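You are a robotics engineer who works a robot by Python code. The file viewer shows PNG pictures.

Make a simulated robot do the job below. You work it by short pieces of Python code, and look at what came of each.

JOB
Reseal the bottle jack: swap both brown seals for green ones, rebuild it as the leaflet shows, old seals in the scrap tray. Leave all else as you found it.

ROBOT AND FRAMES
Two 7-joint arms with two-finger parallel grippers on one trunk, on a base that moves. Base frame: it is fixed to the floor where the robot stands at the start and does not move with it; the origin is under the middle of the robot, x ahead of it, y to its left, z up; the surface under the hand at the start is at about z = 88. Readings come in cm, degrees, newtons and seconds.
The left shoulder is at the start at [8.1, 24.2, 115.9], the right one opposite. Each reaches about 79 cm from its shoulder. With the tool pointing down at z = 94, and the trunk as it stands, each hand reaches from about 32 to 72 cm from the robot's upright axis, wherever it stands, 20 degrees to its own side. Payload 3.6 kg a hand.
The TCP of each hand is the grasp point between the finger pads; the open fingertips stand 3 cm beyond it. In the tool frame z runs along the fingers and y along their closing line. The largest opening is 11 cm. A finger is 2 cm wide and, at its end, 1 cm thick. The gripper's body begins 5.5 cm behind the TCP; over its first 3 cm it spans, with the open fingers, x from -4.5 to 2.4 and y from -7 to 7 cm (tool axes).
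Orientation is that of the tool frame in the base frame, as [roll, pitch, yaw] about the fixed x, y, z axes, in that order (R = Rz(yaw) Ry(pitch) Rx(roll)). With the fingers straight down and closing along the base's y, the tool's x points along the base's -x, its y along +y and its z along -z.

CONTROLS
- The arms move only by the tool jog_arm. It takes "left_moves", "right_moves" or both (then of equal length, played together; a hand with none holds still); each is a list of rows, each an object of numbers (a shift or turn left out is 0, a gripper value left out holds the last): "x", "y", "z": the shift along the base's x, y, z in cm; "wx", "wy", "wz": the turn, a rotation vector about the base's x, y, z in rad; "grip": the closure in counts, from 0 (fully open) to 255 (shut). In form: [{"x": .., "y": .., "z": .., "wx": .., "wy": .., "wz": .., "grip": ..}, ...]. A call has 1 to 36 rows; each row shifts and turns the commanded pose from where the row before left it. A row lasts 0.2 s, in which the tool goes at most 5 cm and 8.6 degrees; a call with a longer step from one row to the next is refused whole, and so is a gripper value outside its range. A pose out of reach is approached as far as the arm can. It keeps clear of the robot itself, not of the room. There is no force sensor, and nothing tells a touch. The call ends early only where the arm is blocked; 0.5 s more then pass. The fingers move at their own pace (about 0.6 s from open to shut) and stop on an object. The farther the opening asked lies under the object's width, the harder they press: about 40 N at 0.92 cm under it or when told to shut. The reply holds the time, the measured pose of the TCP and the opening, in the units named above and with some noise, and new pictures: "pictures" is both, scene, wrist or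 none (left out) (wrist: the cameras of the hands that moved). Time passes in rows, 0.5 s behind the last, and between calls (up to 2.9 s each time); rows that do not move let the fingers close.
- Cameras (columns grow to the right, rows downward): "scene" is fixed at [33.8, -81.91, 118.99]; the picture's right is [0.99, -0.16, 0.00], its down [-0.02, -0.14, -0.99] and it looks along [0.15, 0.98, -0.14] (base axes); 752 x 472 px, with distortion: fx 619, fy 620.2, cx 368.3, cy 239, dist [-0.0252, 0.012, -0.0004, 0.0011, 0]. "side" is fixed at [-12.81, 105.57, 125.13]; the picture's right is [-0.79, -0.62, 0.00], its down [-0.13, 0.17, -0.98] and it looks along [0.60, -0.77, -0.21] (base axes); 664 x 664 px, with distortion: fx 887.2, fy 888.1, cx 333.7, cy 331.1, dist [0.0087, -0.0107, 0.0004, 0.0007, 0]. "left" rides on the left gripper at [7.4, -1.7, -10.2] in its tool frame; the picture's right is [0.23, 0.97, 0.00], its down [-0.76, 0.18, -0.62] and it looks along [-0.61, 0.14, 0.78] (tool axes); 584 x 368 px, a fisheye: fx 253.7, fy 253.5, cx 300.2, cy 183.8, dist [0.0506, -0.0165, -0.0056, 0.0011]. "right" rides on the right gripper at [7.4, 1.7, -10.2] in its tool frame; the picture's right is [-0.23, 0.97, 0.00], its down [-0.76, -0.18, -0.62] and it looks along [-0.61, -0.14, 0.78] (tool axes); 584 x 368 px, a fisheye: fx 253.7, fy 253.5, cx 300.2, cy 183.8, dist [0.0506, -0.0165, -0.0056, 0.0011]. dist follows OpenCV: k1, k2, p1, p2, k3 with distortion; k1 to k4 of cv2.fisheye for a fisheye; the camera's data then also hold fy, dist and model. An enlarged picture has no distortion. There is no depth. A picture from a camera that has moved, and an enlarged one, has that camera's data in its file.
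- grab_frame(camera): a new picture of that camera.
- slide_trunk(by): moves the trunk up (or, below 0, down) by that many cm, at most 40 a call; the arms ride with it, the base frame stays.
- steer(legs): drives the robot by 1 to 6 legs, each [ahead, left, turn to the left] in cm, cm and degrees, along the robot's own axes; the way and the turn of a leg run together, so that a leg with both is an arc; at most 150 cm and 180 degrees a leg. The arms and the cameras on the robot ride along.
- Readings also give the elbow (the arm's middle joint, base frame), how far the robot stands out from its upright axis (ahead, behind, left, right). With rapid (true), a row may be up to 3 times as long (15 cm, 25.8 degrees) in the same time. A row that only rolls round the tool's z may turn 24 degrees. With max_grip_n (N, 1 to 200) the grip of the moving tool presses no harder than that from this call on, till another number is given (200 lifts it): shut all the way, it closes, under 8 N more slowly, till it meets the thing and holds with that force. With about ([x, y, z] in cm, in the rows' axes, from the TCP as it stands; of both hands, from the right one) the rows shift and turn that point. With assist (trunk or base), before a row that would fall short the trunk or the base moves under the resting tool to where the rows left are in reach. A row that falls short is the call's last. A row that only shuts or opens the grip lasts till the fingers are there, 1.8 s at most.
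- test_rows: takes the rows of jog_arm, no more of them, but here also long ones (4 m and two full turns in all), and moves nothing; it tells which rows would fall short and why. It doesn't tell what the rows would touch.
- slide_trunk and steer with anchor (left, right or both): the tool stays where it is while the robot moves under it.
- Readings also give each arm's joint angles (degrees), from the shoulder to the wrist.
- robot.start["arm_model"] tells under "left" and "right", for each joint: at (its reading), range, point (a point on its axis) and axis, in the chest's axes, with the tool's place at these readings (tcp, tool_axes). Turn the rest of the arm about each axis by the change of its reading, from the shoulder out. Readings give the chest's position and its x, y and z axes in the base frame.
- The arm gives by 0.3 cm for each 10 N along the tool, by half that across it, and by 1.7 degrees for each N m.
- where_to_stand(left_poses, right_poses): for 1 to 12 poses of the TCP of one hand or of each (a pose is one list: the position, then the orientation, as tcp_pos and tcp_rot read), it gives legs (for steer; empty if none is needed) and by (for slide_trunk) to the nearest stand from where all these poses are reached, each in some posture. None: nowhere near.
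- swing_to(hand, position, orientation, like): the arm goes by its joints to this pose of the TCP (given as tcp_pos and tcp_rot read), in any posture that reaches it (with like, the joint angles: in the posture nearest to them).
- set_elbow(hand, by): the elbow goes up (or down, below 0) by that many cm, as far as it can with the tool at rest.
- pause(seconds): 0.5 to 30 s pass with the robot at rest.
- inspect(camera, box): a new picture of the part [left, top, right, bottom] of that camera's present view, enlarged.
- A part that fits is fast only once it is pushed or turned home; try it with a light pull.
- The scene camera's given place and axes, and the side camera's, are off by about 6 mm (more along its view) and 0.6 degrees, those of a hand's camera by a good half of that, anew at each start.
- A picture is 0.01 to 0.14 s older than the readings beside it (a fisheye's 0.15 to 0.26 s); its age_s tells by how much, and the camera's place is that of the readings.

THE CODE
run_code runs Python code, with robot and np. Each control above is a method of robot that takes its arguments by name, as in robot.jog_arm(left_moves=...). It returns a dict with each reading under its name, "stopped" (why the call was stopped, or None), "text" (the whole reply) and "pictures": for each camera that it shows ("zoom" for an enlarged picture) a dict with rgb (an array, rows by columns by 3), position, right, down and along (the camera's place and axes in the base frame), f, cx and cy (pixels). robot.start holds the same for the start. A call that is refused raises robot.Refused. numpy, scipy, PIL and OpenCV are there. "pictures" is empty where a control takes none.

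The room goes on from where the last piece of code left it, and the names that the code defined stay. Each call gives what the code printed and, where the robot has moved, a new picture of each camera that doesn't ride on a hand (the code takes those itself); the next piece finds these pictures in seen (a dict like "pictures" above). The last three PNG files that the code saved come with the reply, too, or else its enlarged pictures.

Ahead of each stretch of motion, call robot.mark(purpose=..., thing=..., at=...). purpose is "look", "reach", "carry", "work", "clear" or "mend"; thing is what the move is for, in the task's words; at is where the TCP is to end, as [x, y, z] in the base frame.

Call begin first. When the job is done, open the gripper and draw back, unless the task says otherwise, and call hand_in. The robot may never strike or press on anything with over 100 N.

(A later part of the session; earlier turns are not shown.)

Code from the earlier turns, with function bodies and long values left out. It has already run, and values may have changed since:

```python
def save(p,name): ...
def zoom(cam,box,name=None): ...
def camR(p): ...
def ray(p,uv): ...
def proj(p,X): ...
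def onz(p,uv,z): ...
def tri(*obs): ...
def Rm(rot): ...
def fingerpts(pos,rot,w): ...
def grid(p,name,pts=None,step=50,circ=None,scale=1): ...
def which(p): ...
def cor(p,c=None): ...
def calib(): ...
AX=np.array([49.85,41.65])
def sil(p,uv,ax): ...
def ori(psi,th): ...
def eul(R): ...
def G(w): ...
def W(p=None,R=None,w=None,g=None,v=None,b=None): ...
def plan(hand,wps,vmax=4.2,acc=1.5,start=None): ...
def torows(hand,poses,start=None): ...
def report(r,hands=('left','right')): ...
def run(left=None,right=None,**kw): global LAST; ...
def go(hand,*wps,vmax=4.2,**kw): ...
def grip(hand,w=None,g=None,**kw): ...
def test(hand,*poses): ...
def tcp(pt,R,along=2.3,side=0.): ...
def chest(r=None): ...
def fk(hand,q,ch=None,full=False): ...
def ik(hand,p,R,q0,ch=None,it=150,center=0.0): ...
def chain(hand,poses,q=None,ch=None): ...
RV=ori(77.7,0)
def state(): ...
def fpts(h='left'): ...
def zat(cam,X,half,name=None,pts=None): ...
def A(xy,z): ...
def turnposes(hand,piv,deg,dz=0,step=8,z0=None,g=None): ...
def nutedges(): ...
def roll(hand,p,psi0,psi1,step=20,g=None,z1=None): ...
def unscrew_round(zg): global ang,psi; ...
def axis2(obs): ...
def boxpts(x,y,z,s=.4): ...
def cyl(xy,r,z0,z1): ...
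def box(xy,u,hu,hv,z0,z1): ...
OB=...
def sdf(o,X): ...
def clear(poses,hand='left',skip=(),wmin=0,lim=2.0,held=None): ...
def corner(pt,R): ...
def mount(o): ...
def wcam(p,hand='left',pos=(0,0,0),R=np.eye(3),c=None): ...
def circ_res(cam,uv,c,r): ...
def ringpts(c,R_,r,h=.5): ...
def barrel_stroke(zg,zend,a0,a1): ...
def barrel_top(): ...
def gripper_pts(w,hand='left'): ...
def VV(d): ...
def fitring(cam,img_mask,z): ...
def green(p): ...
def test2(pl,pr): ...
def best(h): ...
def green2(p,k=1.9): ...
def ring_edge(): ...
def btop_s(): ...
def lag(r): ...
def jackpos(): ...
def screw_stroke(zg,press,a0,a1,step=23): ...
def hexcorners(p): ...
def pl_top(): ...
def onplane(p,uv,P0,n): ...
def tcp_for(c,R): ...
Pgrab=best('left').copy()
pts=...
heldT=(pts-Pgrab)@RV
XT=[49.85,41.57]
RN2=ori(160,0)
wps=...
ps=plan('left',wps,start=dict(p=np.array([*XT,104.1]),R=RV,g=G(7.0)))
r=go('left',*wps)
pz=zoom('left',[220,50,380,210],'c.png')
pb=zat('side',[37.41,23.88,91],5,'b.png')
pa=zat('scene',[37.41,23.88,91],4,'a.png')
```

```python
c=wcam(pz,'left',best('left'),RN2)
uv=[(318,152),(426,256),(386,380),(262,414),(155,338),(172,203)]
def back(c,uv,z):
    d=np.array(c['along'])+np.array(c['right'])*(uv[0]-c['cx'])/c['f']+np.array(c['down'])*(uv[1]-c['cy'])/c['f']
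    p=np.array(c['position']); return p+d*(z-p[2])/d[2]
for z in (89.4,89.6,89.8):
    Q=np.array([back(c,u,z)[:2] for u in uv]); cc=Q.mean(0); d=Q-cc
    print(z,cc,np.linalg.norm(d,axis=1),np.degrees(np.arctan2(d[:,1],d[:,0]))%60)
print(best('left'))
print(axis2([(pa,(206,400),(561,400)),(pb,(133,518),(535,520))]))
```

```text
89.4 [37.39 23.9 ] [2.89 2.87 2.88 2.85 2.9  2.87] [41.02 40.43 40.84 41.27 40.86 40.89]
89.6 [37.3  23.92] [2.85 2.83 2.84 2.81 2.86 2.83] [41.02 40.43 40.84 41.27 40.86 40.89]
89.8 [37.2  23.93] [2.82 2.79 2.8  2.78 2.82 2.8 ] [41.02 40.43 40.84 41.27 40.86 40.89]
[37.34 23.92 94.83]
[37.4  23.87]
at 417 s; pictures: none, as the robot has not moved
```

```python
RN2=ori(160.8,0)
r=go('left',W([37.52,23.87,91.72],RN2,w=6.6,v=1.5))
r=grip('left',g=255)
Pgrab=np.array(r['left_tcp_pos']); print(best('left'))
pz=zoom('left',[220,70,380,230],'c.png')
pts=np.array([np.array([37.40,23.89,87.92])+[3*np.cos(a),3*np.sin(a),h] for h in (0,.5,1.6) for a in np.linspace(0,2*np.pi,24)])
heldN=(pts-best('left'))@RN2
OB.pop('nut',None)
PS0=276
wps=[W([37.7,24.2,96.5],ori(163,0)),W([41,29.5,106.5],ori(205,0)),W([47.5,38.3,111.7],ori(255,0)),W([49.75,41.5,111.6],ori(PS0-2,0)),W([49.87,41.62,110.3],ori(PS0,0),v=1.2)]
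ps=plan('left',wps); clear(ps,'left',held=heldN,skip=('table',),wmin=5.0)
test('left',*[(p[0],p[1]) for p in ps]);
```

```text
left t 417.5 pos [37.39 23.87 91.84] err [-0.13  0.    0.12] roterr [-0.03  0.22 -0.1 ] w 6.56 q [ 118   58 -121  132  112  -86   78] elb [ 27.  49. 120.]
left t 418.4 pos [37.34 23.85 91.85] err [-0.18 -0.02  0.13] roterr [ 0.  -0.  -0.1] w 5.08 q [ 118   58 -121  133  111  -86   78] elb [ 26.  49. 120.]
[37.43 23.86 91.78]
clearance 19 rows [(1.66, ('held', 'column'), 18), (1.85, ('finger', 'column'), 18)]
every row is in reach
at 418 s; pictures: scene, side, c.png
```

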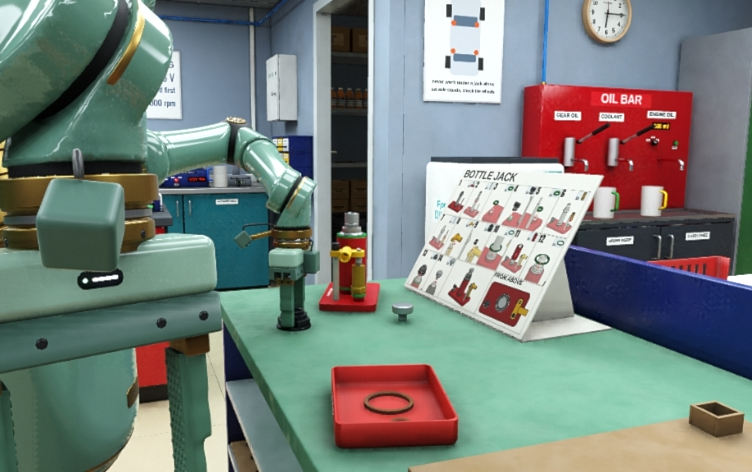

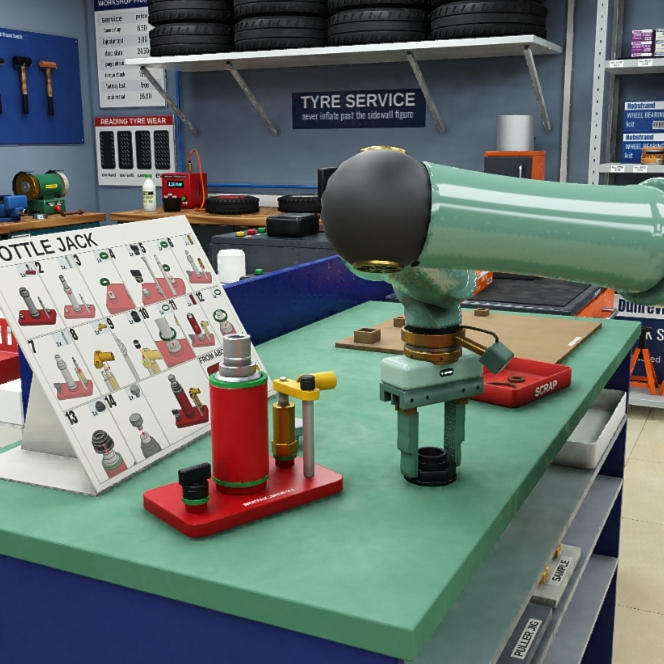

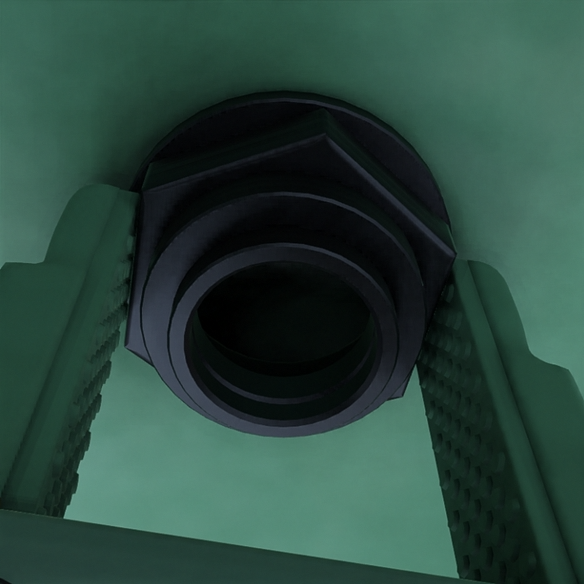

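```python
robot.mark(purpose='carry',thing='nut',at=[49.87,41.62,106.05])
wps=[W([37.7,24.2,96.5],ori(163,0)),W([41,29.5,106.5],ori(205,0)),W([47.5,38.3,111.7],ori(255,0)),W([49.75,41.45,111.6],ori(PS0-2,0)),W([49.87,41.58,110.3],ori(PS0,0),v=1.2),W([49.87,41.58,108.5],ori(PS0,0),v=1.0)]
r=go('left',*wps)
print(best('left'))
pb=zat('side',[49.85,41.65,104],4.5,'b.png')
pa=zat('scene',[49.85,41.65,104],3.5,'a.png')
pz=zoom('left',[220,70,380,230],'c.png')
print(r['text'])
```

```text
left t 423.1 pos [ 49.82  41.51 108.54] err [-0.05 -0.07  0.04] roterr [ 0.11 -0.09 -0.1 ] w 5.08 q [ 143   61 -127   90  146 -112  155] elb [ 22.  51. 126.]
[ 49.84  41.55 108.52]
t: 423.1
left_tcp_pos: [49.82, 41.51, 108.54]
left_tcp_rot: [-179.9, 0.1, -84.1]
left_grip_width: 5.08
left_joint angles: [142.8, 60.7, -127.2, 90.1, 145.7, -111.6, 155.4]
left_elbow: [22.21, 50.55, 126.17]
right_tcp_pos: [26.0, -51.96, 104.32]
right_tcp_rot: [-180.0, -4.9, -60.1]
right_grip_width: 7.26
right_joint angles: [115.6, 114.7, -83.9, 126.5, -141.1, 139.0, 18.0]
right_elbow: [-1.76, -53.83, 112.64]
left joints allow a turn about the tool's z of: [360.0, -20.0]
trunk travel left (down, up): [-27.2, 49.1]
robot x, y, heading: [0.03, -0.06, -0.2]
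stands out: [55.6, 27.3, 57.4, 60.8]
chest position: [6.39, 0.05, 115.86]
chest axes: [[0.9846, 0.0, -0.1749], [0.0, 1.0, -0.0001], [0.1749, 0.0001, 0.9846]]
at 423 s; pictures: scene, side, b.png, a.png, c.png
```

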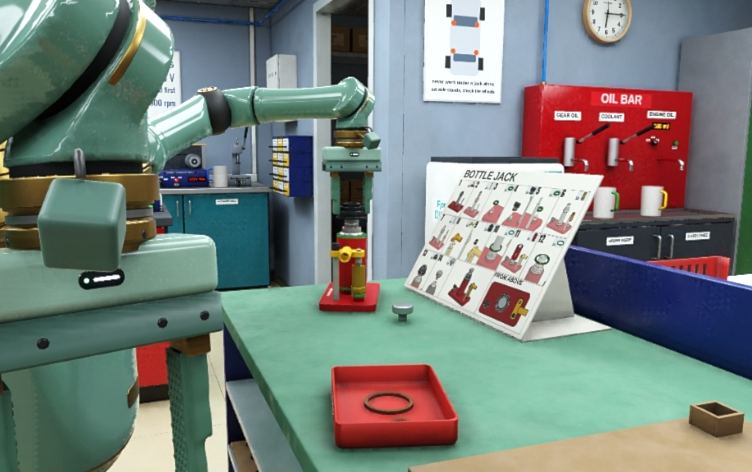

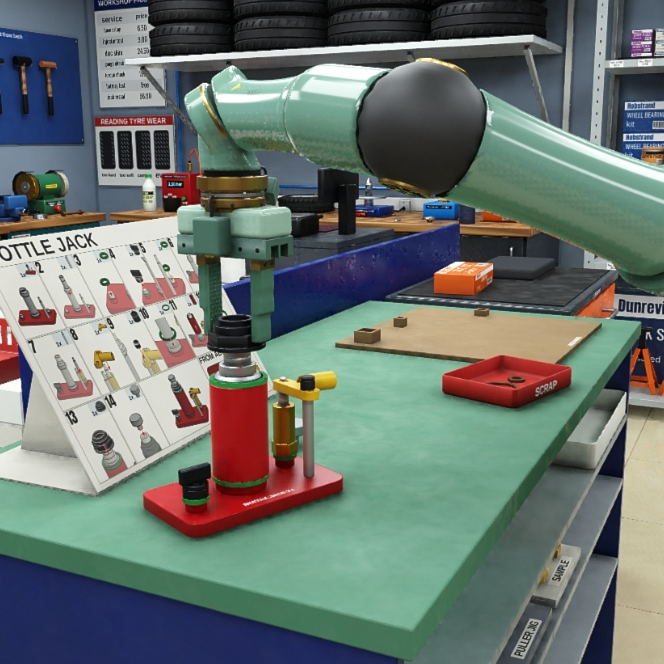

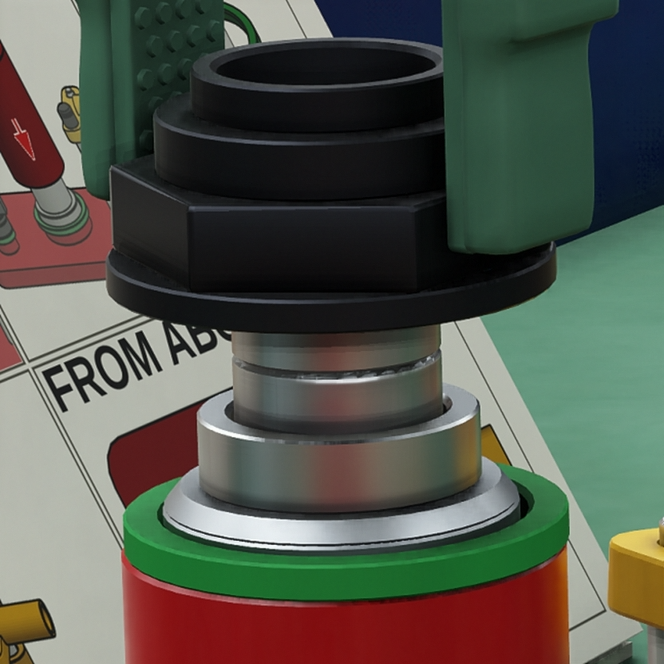

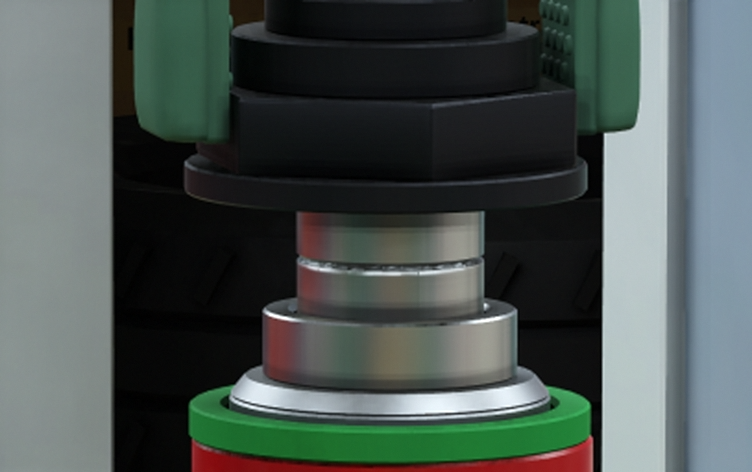

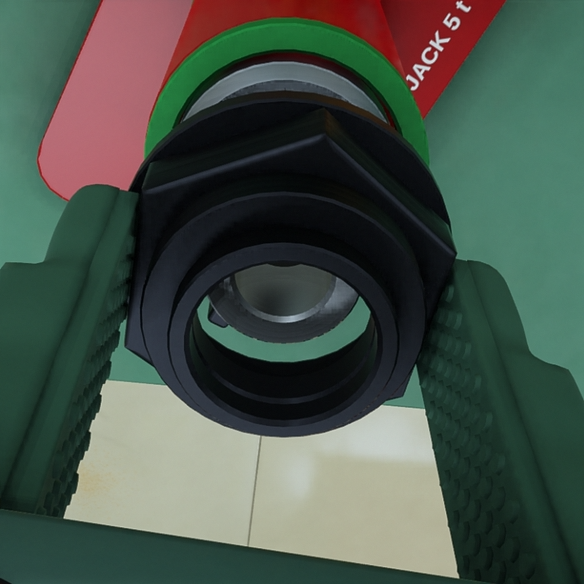

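```python
XN=[49.92,41.47]
r=go('left',W([*XN,108.2],ori(PS0,0),v=0.4),W([*XN,105.75],ori(PS0,0),v=0.6))
print(best('left'),jackpos())
pb=zat('side',[49.85,41.65,104],4.5,'b.png')
pa=zat('scene',[49.85,41.65,104],3.5,'a.png')
print(nutedges())
```

```text
left t 424.8 pos [ 49.81  41.5  106.07] err [-0.11  0.03  0.32] roterr [ 0.  -0.  -0.1] w 5.08 q [ 140   62 -127   92  142 -108  154] elb [ 22.  50. 125.]
[ 49.87  41.48 105.91] (120, 51)
[(202, 6), (207, 13), (212, 23), (244, 5), (249, 14), (255, 10), (302, 10), (309, 48), (365, 5), (377, 32), (382, 17), (404, 10), (416, 24), (422, 15), (428, 16), (440, 55), (468, 42), (473, 26)]
None
at 425 s; pictures: scene, side, b.png, a.png
```

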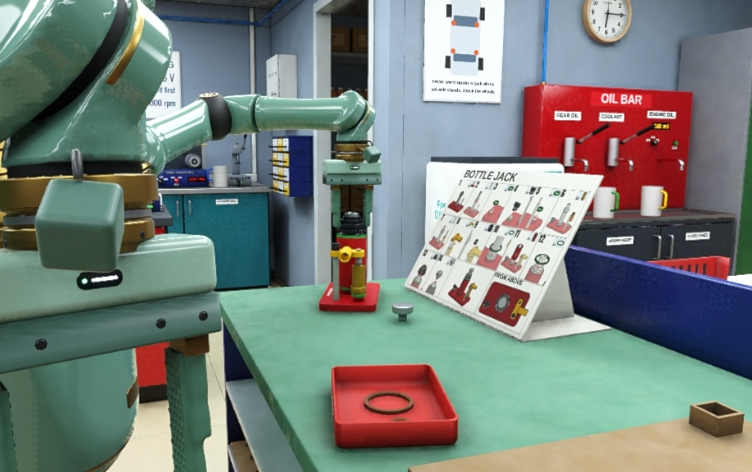

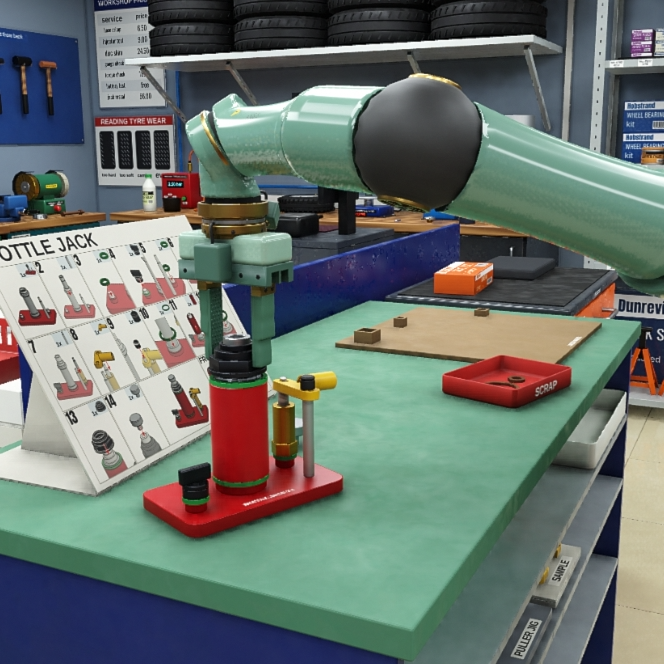

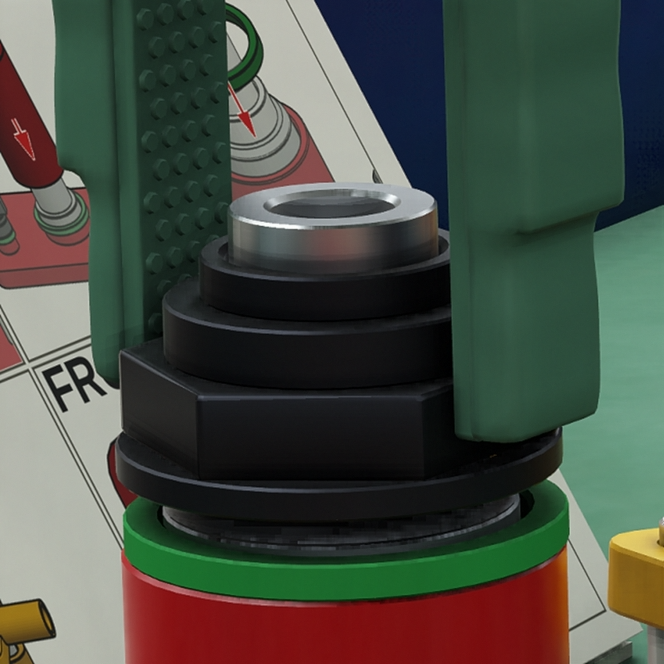

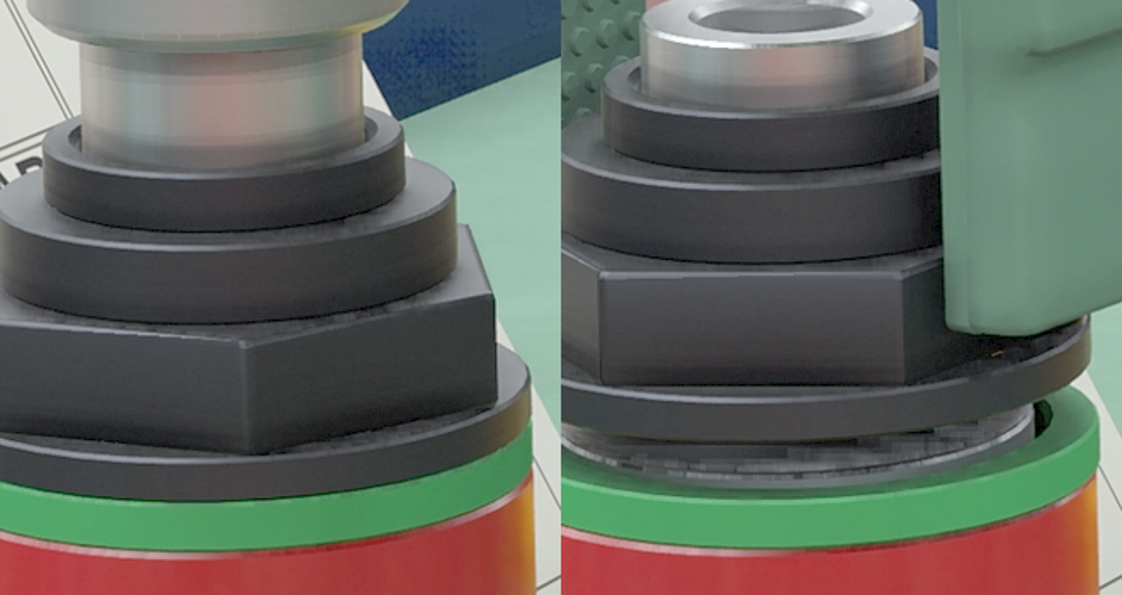

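```python
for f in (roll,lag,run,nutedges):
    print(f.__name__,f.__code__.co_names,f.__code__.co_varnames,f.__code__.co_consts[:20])
import dis; dis.dis(roll)
```

```text
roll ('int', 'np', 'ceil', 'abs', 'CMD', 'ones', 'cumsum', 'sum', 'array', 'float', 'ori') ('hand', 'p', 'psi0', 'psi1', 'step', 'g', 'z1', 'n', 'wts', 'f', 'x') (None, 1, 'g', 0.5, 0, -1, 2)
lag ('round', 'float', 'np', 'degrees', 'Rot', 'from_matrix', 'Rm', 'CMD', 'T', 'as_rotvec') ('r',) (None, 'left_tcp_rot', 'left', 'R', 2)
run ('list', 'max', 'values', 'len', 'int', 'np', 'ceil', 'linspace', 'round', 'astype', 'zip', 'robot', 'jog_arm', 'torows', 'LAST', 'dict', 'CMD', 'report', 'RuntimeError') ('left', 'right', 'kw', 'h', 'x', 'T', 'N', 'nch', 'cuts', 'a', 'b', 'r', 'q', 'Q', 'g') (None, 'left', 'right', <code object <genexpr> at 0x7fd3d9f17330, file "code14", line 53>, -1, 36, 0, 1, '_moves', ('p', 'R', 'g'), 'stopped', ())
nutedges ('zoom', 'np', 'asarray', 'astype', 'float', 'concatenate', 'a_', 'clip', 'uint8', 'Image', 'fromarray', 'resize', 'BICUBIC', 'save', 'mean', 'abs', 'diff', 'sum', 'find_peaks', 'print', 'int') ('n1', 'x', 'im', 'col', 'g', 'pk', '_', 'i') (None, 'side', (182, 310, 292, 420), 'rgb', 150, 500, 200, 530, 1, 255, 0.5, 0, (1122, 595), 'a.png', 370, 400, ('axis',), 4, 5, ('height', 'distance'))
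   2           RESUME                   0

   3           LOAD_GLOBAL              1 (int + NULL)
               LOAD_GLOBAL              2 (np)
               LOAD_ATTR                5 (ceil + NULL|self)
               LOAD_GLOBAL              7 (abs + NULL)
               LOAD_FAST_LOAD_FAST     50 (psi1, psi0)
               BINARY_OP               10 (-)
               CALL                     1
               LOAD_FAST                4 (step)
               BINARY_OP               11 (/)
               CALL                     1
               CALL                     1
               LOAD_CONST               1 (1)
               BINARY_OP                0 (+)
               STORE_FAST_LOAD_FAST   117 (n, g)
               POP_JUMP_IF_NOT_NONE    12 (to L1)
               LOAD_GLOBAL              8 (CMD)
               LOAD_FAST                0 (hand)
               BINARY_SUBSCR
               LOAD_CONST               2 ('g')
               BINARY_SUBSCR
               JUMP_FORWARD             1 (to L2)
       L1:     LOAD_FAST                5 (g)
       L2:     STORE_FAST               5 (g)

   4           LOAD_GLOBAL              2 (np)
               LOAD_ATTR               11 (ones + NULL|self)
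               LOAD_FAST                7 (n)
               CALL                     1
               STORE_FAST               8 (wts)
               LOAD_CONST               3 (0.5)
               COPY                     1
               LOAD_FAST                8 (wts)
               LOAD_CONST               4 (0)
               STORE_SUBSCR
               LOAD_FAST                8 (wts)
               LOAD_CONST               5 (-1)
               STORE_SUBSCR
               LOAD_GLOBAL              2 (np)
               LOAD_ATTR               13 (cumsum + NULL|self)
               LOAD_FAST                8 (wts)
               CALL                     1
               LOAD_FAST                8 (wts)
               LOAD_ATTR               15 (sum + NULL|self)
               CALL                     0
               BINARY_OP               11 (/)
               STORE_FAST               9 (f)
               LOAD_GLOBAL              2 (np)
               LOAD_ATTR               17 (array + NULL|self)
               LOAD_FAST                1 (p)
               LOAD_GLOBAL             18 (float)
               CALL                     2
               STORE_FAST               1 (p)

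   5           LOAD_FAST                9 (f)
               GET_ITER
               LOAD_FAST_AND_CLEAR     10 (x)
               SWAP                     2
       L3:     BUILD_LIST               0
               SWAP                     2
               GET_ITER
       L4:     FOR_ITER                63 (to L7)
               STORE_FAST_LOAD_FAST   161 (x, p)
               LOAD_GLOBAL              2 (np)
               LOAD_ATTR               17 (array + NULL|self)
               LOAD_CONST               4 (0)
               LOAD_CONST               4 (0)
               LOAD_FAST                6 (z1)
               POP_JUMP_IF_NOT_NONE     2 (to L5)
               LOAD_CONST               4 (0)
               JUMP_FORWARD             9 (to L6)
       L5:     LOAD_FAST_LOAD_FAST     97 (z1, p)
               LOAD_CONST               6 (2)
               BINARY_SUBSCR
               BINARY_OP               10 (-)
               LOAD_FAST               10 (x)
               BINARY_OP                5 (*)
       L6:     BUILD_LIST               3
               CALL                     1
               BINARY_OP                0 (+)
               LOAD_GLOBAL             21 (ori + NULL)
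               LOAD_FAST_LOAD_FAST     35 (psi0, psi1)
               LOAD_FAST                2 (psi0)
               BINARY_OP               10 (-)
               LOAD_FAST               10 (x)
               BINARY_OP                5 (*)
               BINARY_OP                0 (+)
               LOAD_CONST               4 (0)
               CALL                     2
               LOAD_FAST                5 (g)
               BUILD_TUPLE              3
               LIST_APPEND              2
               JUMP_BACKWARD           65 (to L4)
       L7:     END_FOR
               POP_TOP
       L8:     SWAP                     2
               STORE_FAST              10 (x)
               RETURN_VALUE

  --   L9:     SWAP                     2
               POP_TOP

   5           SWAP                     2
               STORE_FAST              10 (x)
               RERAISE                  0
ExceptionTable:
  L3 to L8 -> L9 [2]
at 425 s; pictures: none, as the robot has not moved
```

```python
robot.mark(purpose='work',thing='nut',at=[*XN,105.45])
r=run(left=roll('left',[*XN,105.75],PS0,PS0-300,step=20,z1=105.65))
print('lag',lag(r),jackpos())
pb=zat('side',[49.85,41.65,104],4.5,'b.png')
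nutedges()
```

```text
left t 428.3 pos [ 49.92  41.4  105.98] err [ 0.   -0.07  0.33] roterr [-0.04 -0.09 -0.1 ] w 5.08 q [  94   64  -66   92  142 -141 -123] elb [ 24.  51. 115.]
lag -0.1 (120, 51)
[(204, 7), (210, 6), (217, 7), (222, 17), (255, 10), (265, 17), (305, 4), (310, 10), (316, 40), (372, 4), (384, 21), (390, 19), (414, 7), (419, 14), (426, 23), (434, 6), (440, 53), (468, 40), (473, 25)]
at 428 s; pictures: scene, side, b.png, a.png
```

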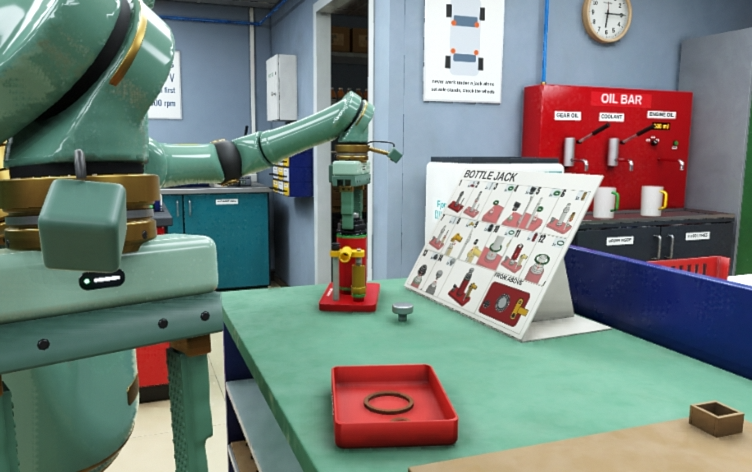

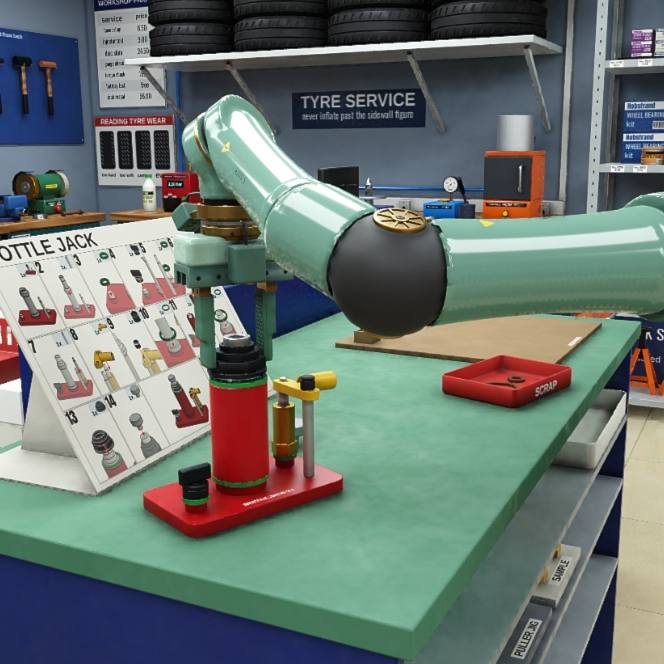

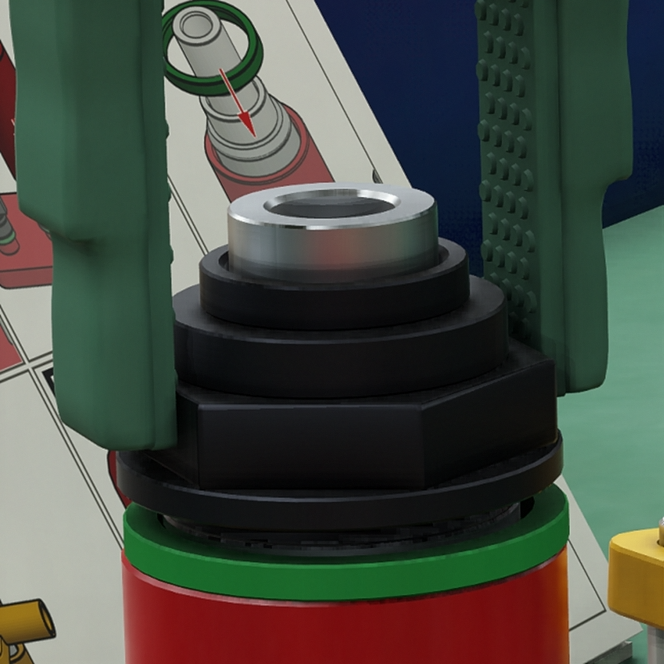

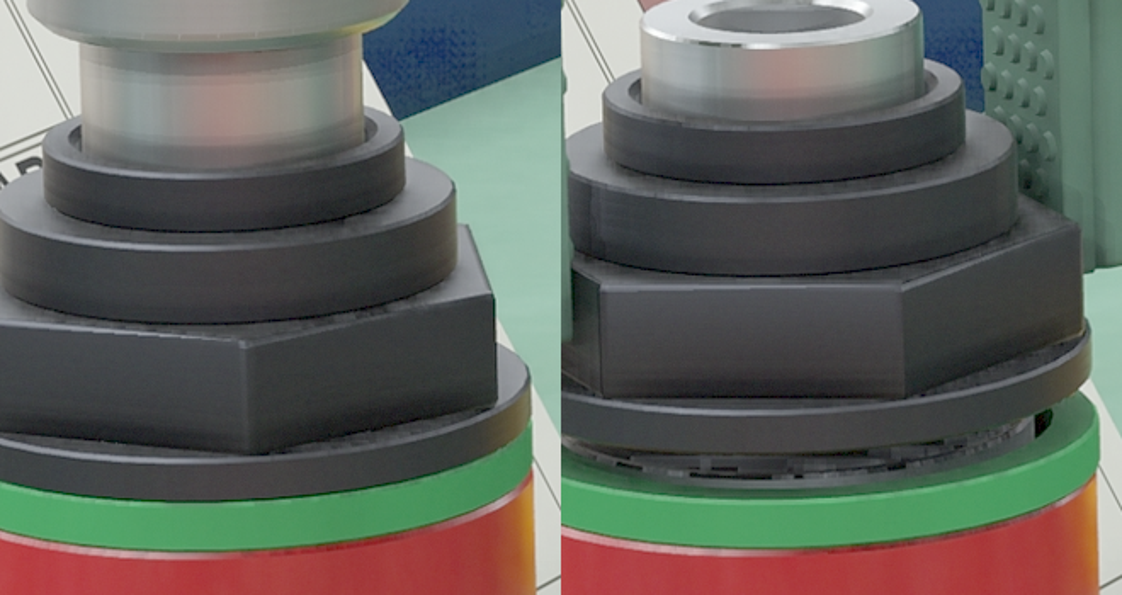

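```python
z=105.65
for k in range(3):
    zz=z+0.12 if k==0 else z
    ps=[(np.array([*XN,zz]),ori(PS0-300,0),G(7.0))]
    r=run(left=ps+roll('left',[*XN,zz],PS0-300,PS0,step=22,g=G(7.0)))
    r=grip('left',g=255)
    if abs(r['left_grip_width']-5.08)>0.12: print('width off'); break
    z=zz-0.14
    r=run(left=roll('left',[*XN,zz],PS0,PS0-300,step=20,z1=z))
    L=lag(r); print('lag',L,jackpos())
    nutedges()
    if abs(L)>0.8: break
pb=zat('side',[49.85,41.65,104],4.5,'b.png')
```

```text
left t 432.2 pos [ 49.87  41.55 105.85] err [-0.05  0.08  0.08] roterr [-0.01  0.1   0.3 ] w 6.94 q [ 138   62 -124   91  142 -109  155] elb [ 22.  51. 124.]
left t 433.2 pos [ 49.92  41.46 105.86] err [ 0.   -0.01  0.09] roterr [-0.02  0.2   0.3 ] w 5.08 q [ 138   62 -124   91  142 -109  155] elb [ 22.  51. 124.]
left t 436.9 pos [ 49.83  41.56 105.7 ] err [-0.09  0.09  0.07] roterr [-0.18  0.08 -0.2 ] w 5.08 q [  95   64  -67   92  142 -140 -124] elb [ 24.  51. 116.]
lag -0.2 (120, 51)
[(204, 9), (211, 7), (217, 5), (228, 15), (262, 22), (267, 20), (272, 20), (315, 7), (324, 87), (380, 5), (392, 28), (398, 16), (421, 18), (426, 18), (434, 9), (440, 56), (468, 39), (473, 25)]
left t 440.7 pos [ 49.89  41.5  105.61] err [-0.03  0.03 -0.02] roterr [0.17 0.32 0.3 ] w 6.97 q [ 138   62 -125   92  142 -109  155] elb [ 23.  51. 124.]
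left t 441.7 pos [ 49.9   41.51 105.66] err [-0.02  0.04  0.03] roterr [0.17 0.32 0.2 ] w 5.08 q [ 138   62 -125   92  142 -109  155] elb [ 23.  51. 124.]
left t 445.5 pos [ 49.92  41.62 105.6 ] err [0.   0.15 0.11] roterr [-0.23  0.21  0.1 ] w 5.08 q [  97   64  -69   91  143 -140 -124] elb [ 24.  51. 116.]
lag 0.1 (120, 51)
[(212, 10), (218, 6), (225, 6), (231, 9), (237, 15), (264, 4), (269, 22), (274, 21), (279, 18), (321, 5), (326, 8), (331, 61), (388, 5), (399, 42), (404, 21), (425, 9), (432, 6), (440, 57), (468, 39), (473, 25)]
left t 449.4 pos [ 49.74  41.54 105.6 ] err [-0.18  0.07  0.11] roterr [-0.04  0.4   0.3 ] w 6.96 q [ 138   62 -125   92  142 -109  155] elb [ 22.  51. 124.]
left t 450.3 pos [ 49.89  41.5  105.56] err [-0.03  0.03  0.07] roterr [-0.2  -0.02  0.3 ] w 5.07 q [ 138   63 -125   92  141 -108  155] elb [ 22.  51. 124.]
left t 453.9 pos [ 49.76  41.61 105.42] err [-0.16  0.14  0.07] roterr [-0.04 -0.09  0.1 ] w 5.07 q [  98   65  -70   92  142 -137 -125] elb [ 24.  51. 116.]
lag 0.1 (120, 51)
[(218, 9), (226, 7), (235, 7), (243, 16), (276, 13), (283, 20), (332, 11), (338, 70), (345, 5), (393, 4), (403, 6), (409, 25), (434, 17), (440, 56), (468, 39), (473, 25)]
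at 454 s; pictures: scene, side, a.png, b.png
```

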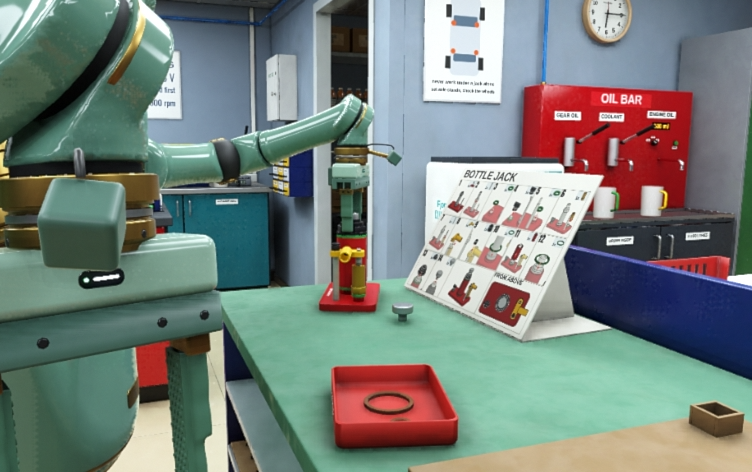

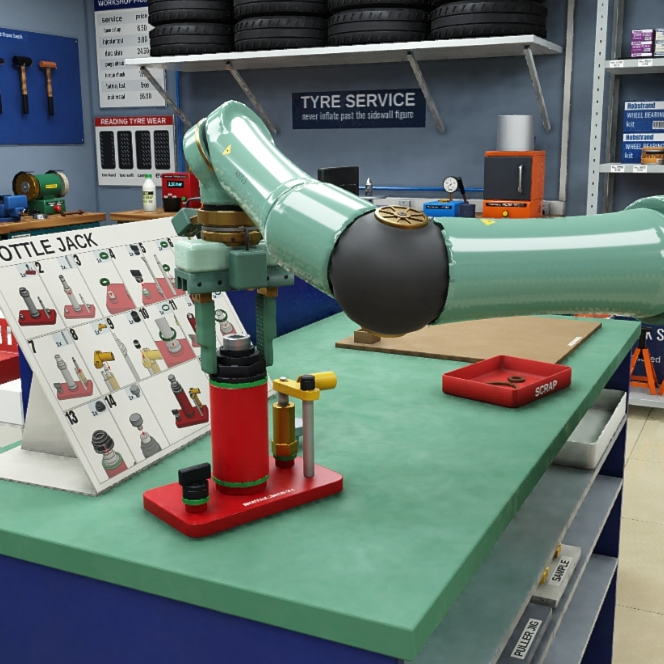

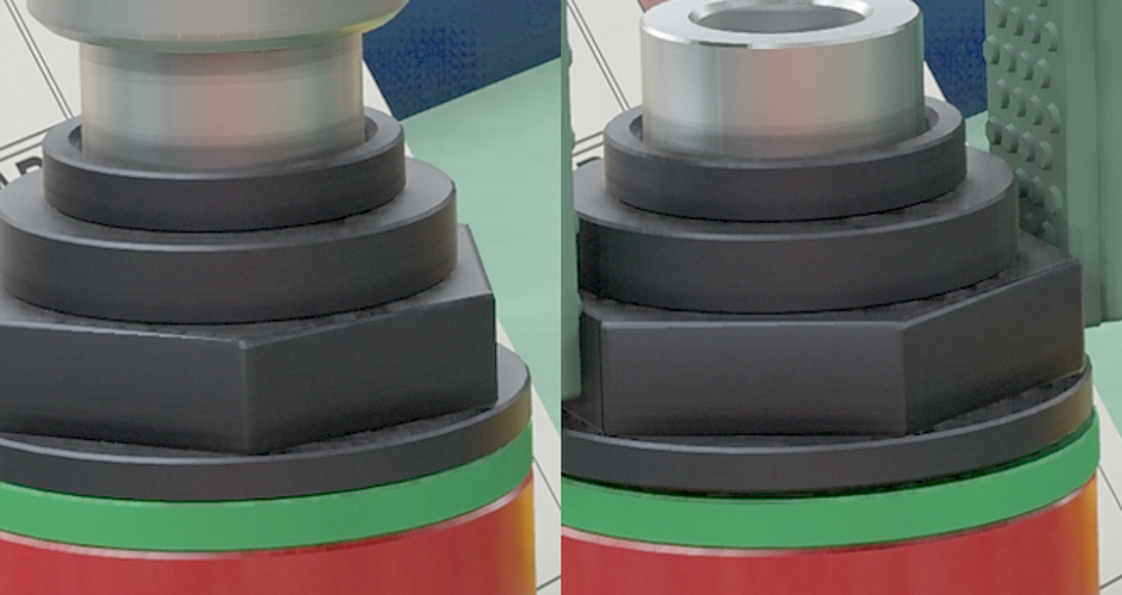

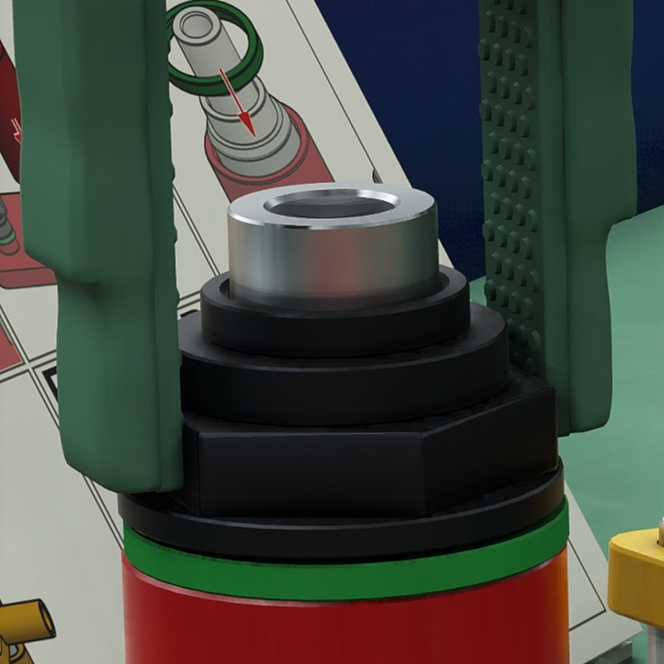

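```python
zz=105.48
ps=[(np.array([*XN,zz]),ori(PS0-300,0),G(7.0))]
r=run(left=ps+roll('left',[*XN,zz],PS0-300,PS0,step=22,g=G(7.0)))
r=grip('left',g=255)
r=run(left=roll('left',[*XN,zz],PS0,PS0-215,step=18,z1=105.25))
PSI=PS0-215
print('lag',lag(r),jackpos())
nutedges()
pb=zat('side',[49.85,41.65,104],4.5,'b.png')
```

```text
left t 457.4 pos [ 49.99  41.58 105.7 ] err [0.07 0.11 0.22] roterr [-0.03  0.3   0.3 ] w 6.95 q [ 136   62 -124   92  141 -108  155] elb [ 22.  50. 124.]
left t 458.4 pos [ 49.88  41.6  105.47] err [-0.04  0.13 -0.01] roterr [0.07 0.31 0.1 ] w 5.05 q [ 136   62 -124   92  141 -109  155] elb [ 23.  50. 124.]
left t 462.0 pos [ 49.77  41.49 105.59] err [-0.15  0.02  0.34] roterr [-0.15 -0.26  0.1 ] w 5.05 q [ 109   66  -86   92  140 -128  -47] elb [ 23.  52. 118.]
lag 0.1 (120, 51)
[(222, 4), (230, 18), (235, 7), (247, 6), (397, 32), (417, 13), (437, 7), (443, 35), (468, 40), (473, 29)]
at 462 s; pictures: scene, side, a.png, b.png
```

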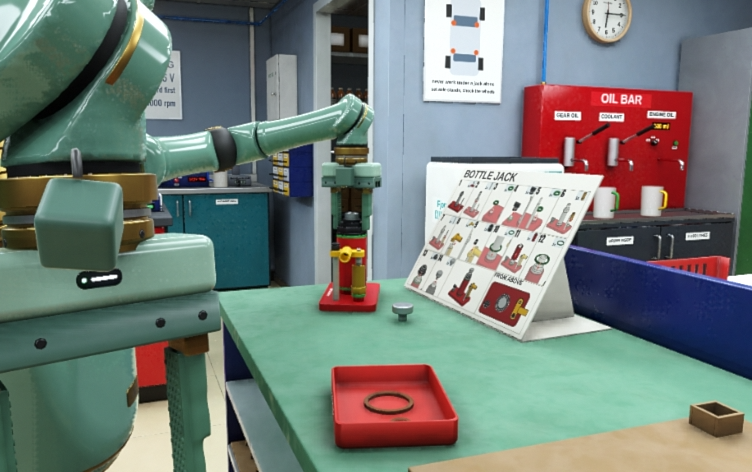

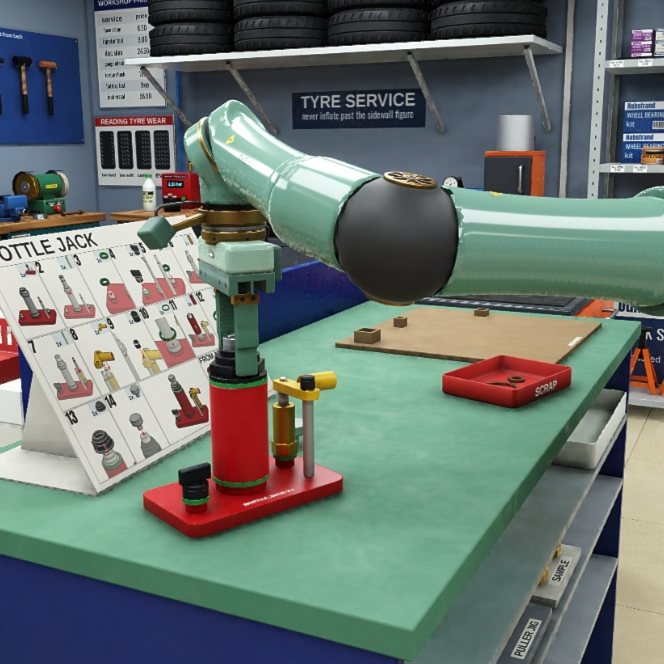

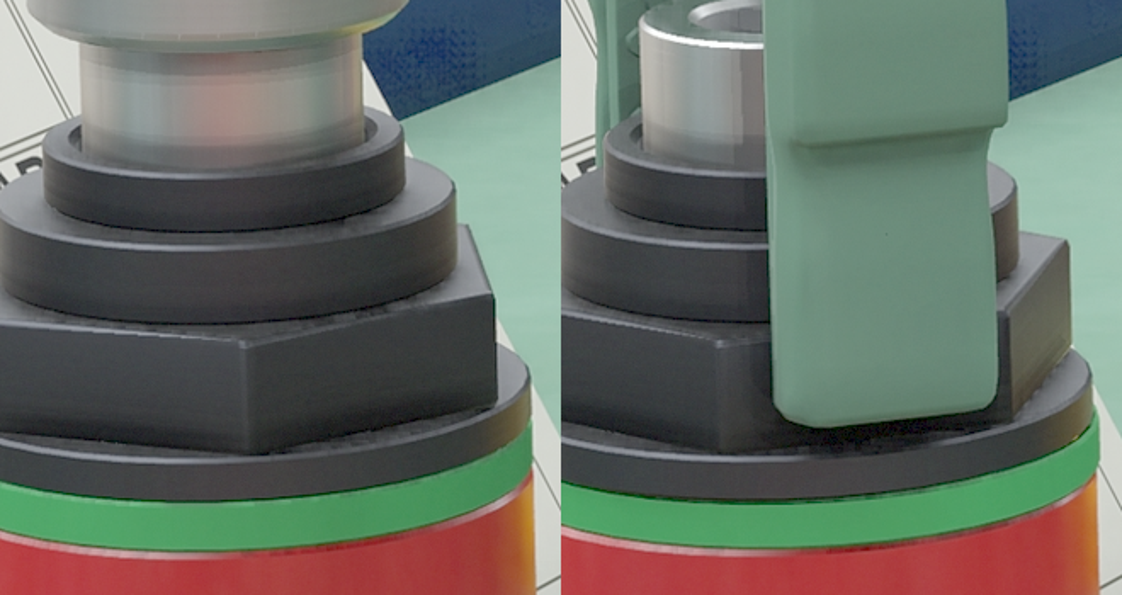

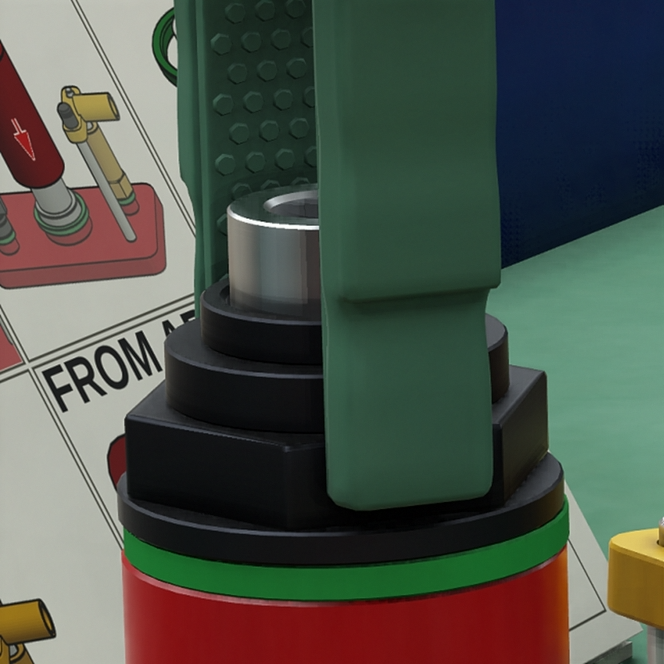

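```python
for st in [18,6,5,5,5,5,5,5]:
    r=run(left=roll('left',[*XN,105.25],PSI,PSI-st,step=12)); PSI-=st
    L=lag(r); j=jackpos(); print(PSI,'lag',L,j)
    if abs(L)>0.7 or abs(j[0]-120)>2 or abs(j[1]-51)>2: break
nutedges()
pb=zat('side',[49.85,41.65,96],12,'b.png')
```

```text
left t 463.0 pos [ 49.77  41.49 105.58] err [-0.15  0.02  0.33] roterr [-0.14  0.    0.4 ] w 5.04 q [ 106   66  -82   92  140 -130  -64] elb [ 24.  52. 118.]
43 lag 0.4 (120, 51)
left t 463.8 pos [ 49.78  41.5  105.58] err [-0.14  0.03  0.33] roterr [-0.3 -0.1  0.7] w 5.04 q [ 106   66  -81   92  140 -130  -69] elb [ 23.  52. 117.]
37 lag 0.7 (120, 51)
left t 464.5 pos [ 49.78  41.5  105.58] err [-0.14  0.03  0.33] roterr [-0.28  0.06  0.7 ] w 5.04 q [ 105   66  -80   91  140 -131  -73] elb [ 24.  52. 117.]
32 lag 0.7 (120, 51)
left t 465.1 pos [ 49.78  41.5  105.58] err [-0.14  0.03  0.33] roterr [-0.23  0.22  1.4 ] w 5.04 q [ 104   66  -79   91  140 -132  -77] elb [ 24.  51. 117.]
27 lag 1.4 (120, 51)
[(225, 10), (232, 8), (238, 5), (245, 10), (250, 15), (283, 10), (292, 14), (333, 4), (339, 13), (344, 8), (349, 13), (415, 22), (442, 33), (468, 41), (473, 25)]
at 465 s; pictures: scene, side, a.png, b.png
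```

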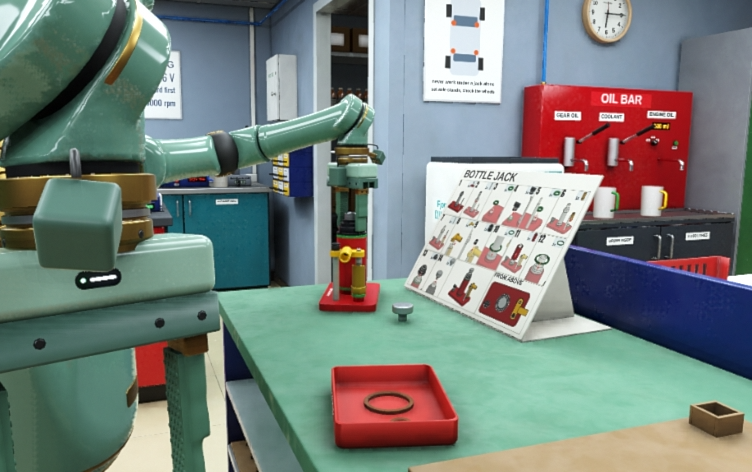

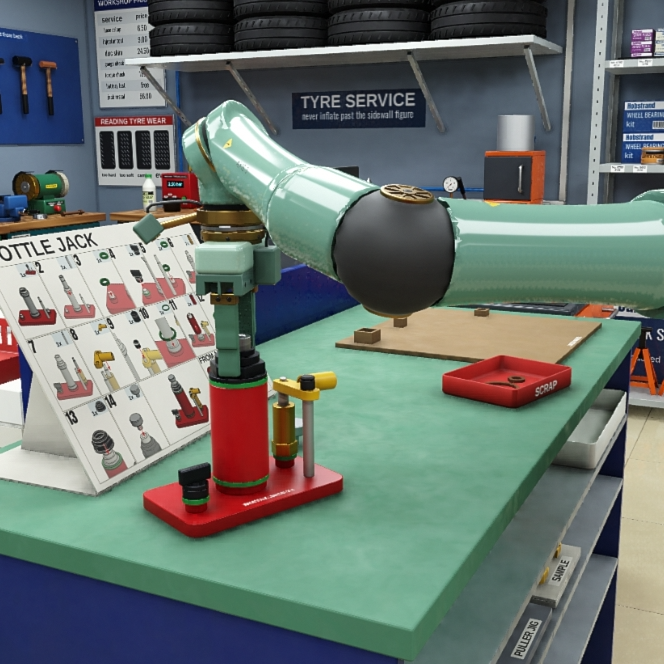

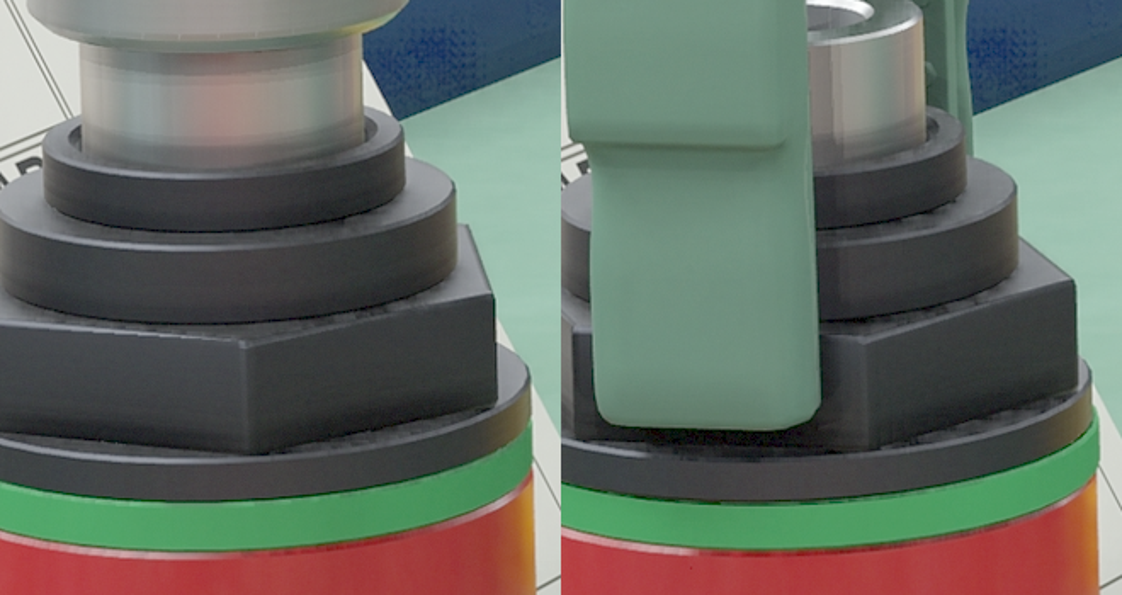

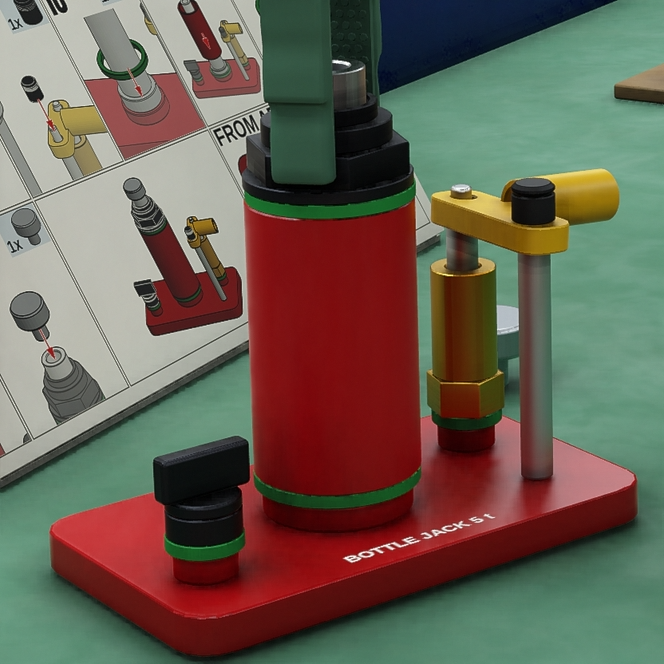

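```python
r=run(left=roll('left',[*XN,105.25],PSI,PSI-3,step=12)); PSI-=3
print(PSI,'lag',lag(r),jackpos())
nutedges()
pb=zat('side',[49.85,41.65,96],12,'b.png')
```

```text
left t 465.7 pos [ 49.78  41.5  105.57] err [-0.14  0.03  0.32] roterr [-0.31  0.19  1.4 ] w 5.04 q [ 104   66  -79   91  141 -132  -80] elb [ 24.  51. 117.]
24 lag 1.4 (120, 51)
[(225, 10), (232, 7), (238, 5), (245, 10), (250, 16), (282, 9), (291, 15), (333, 4), (341, 13), (350, 10), (415, 28), (441, 31), (468, 41), (473, 26)]
at 466 s; pictures: scene, side, a.png, b.png
```

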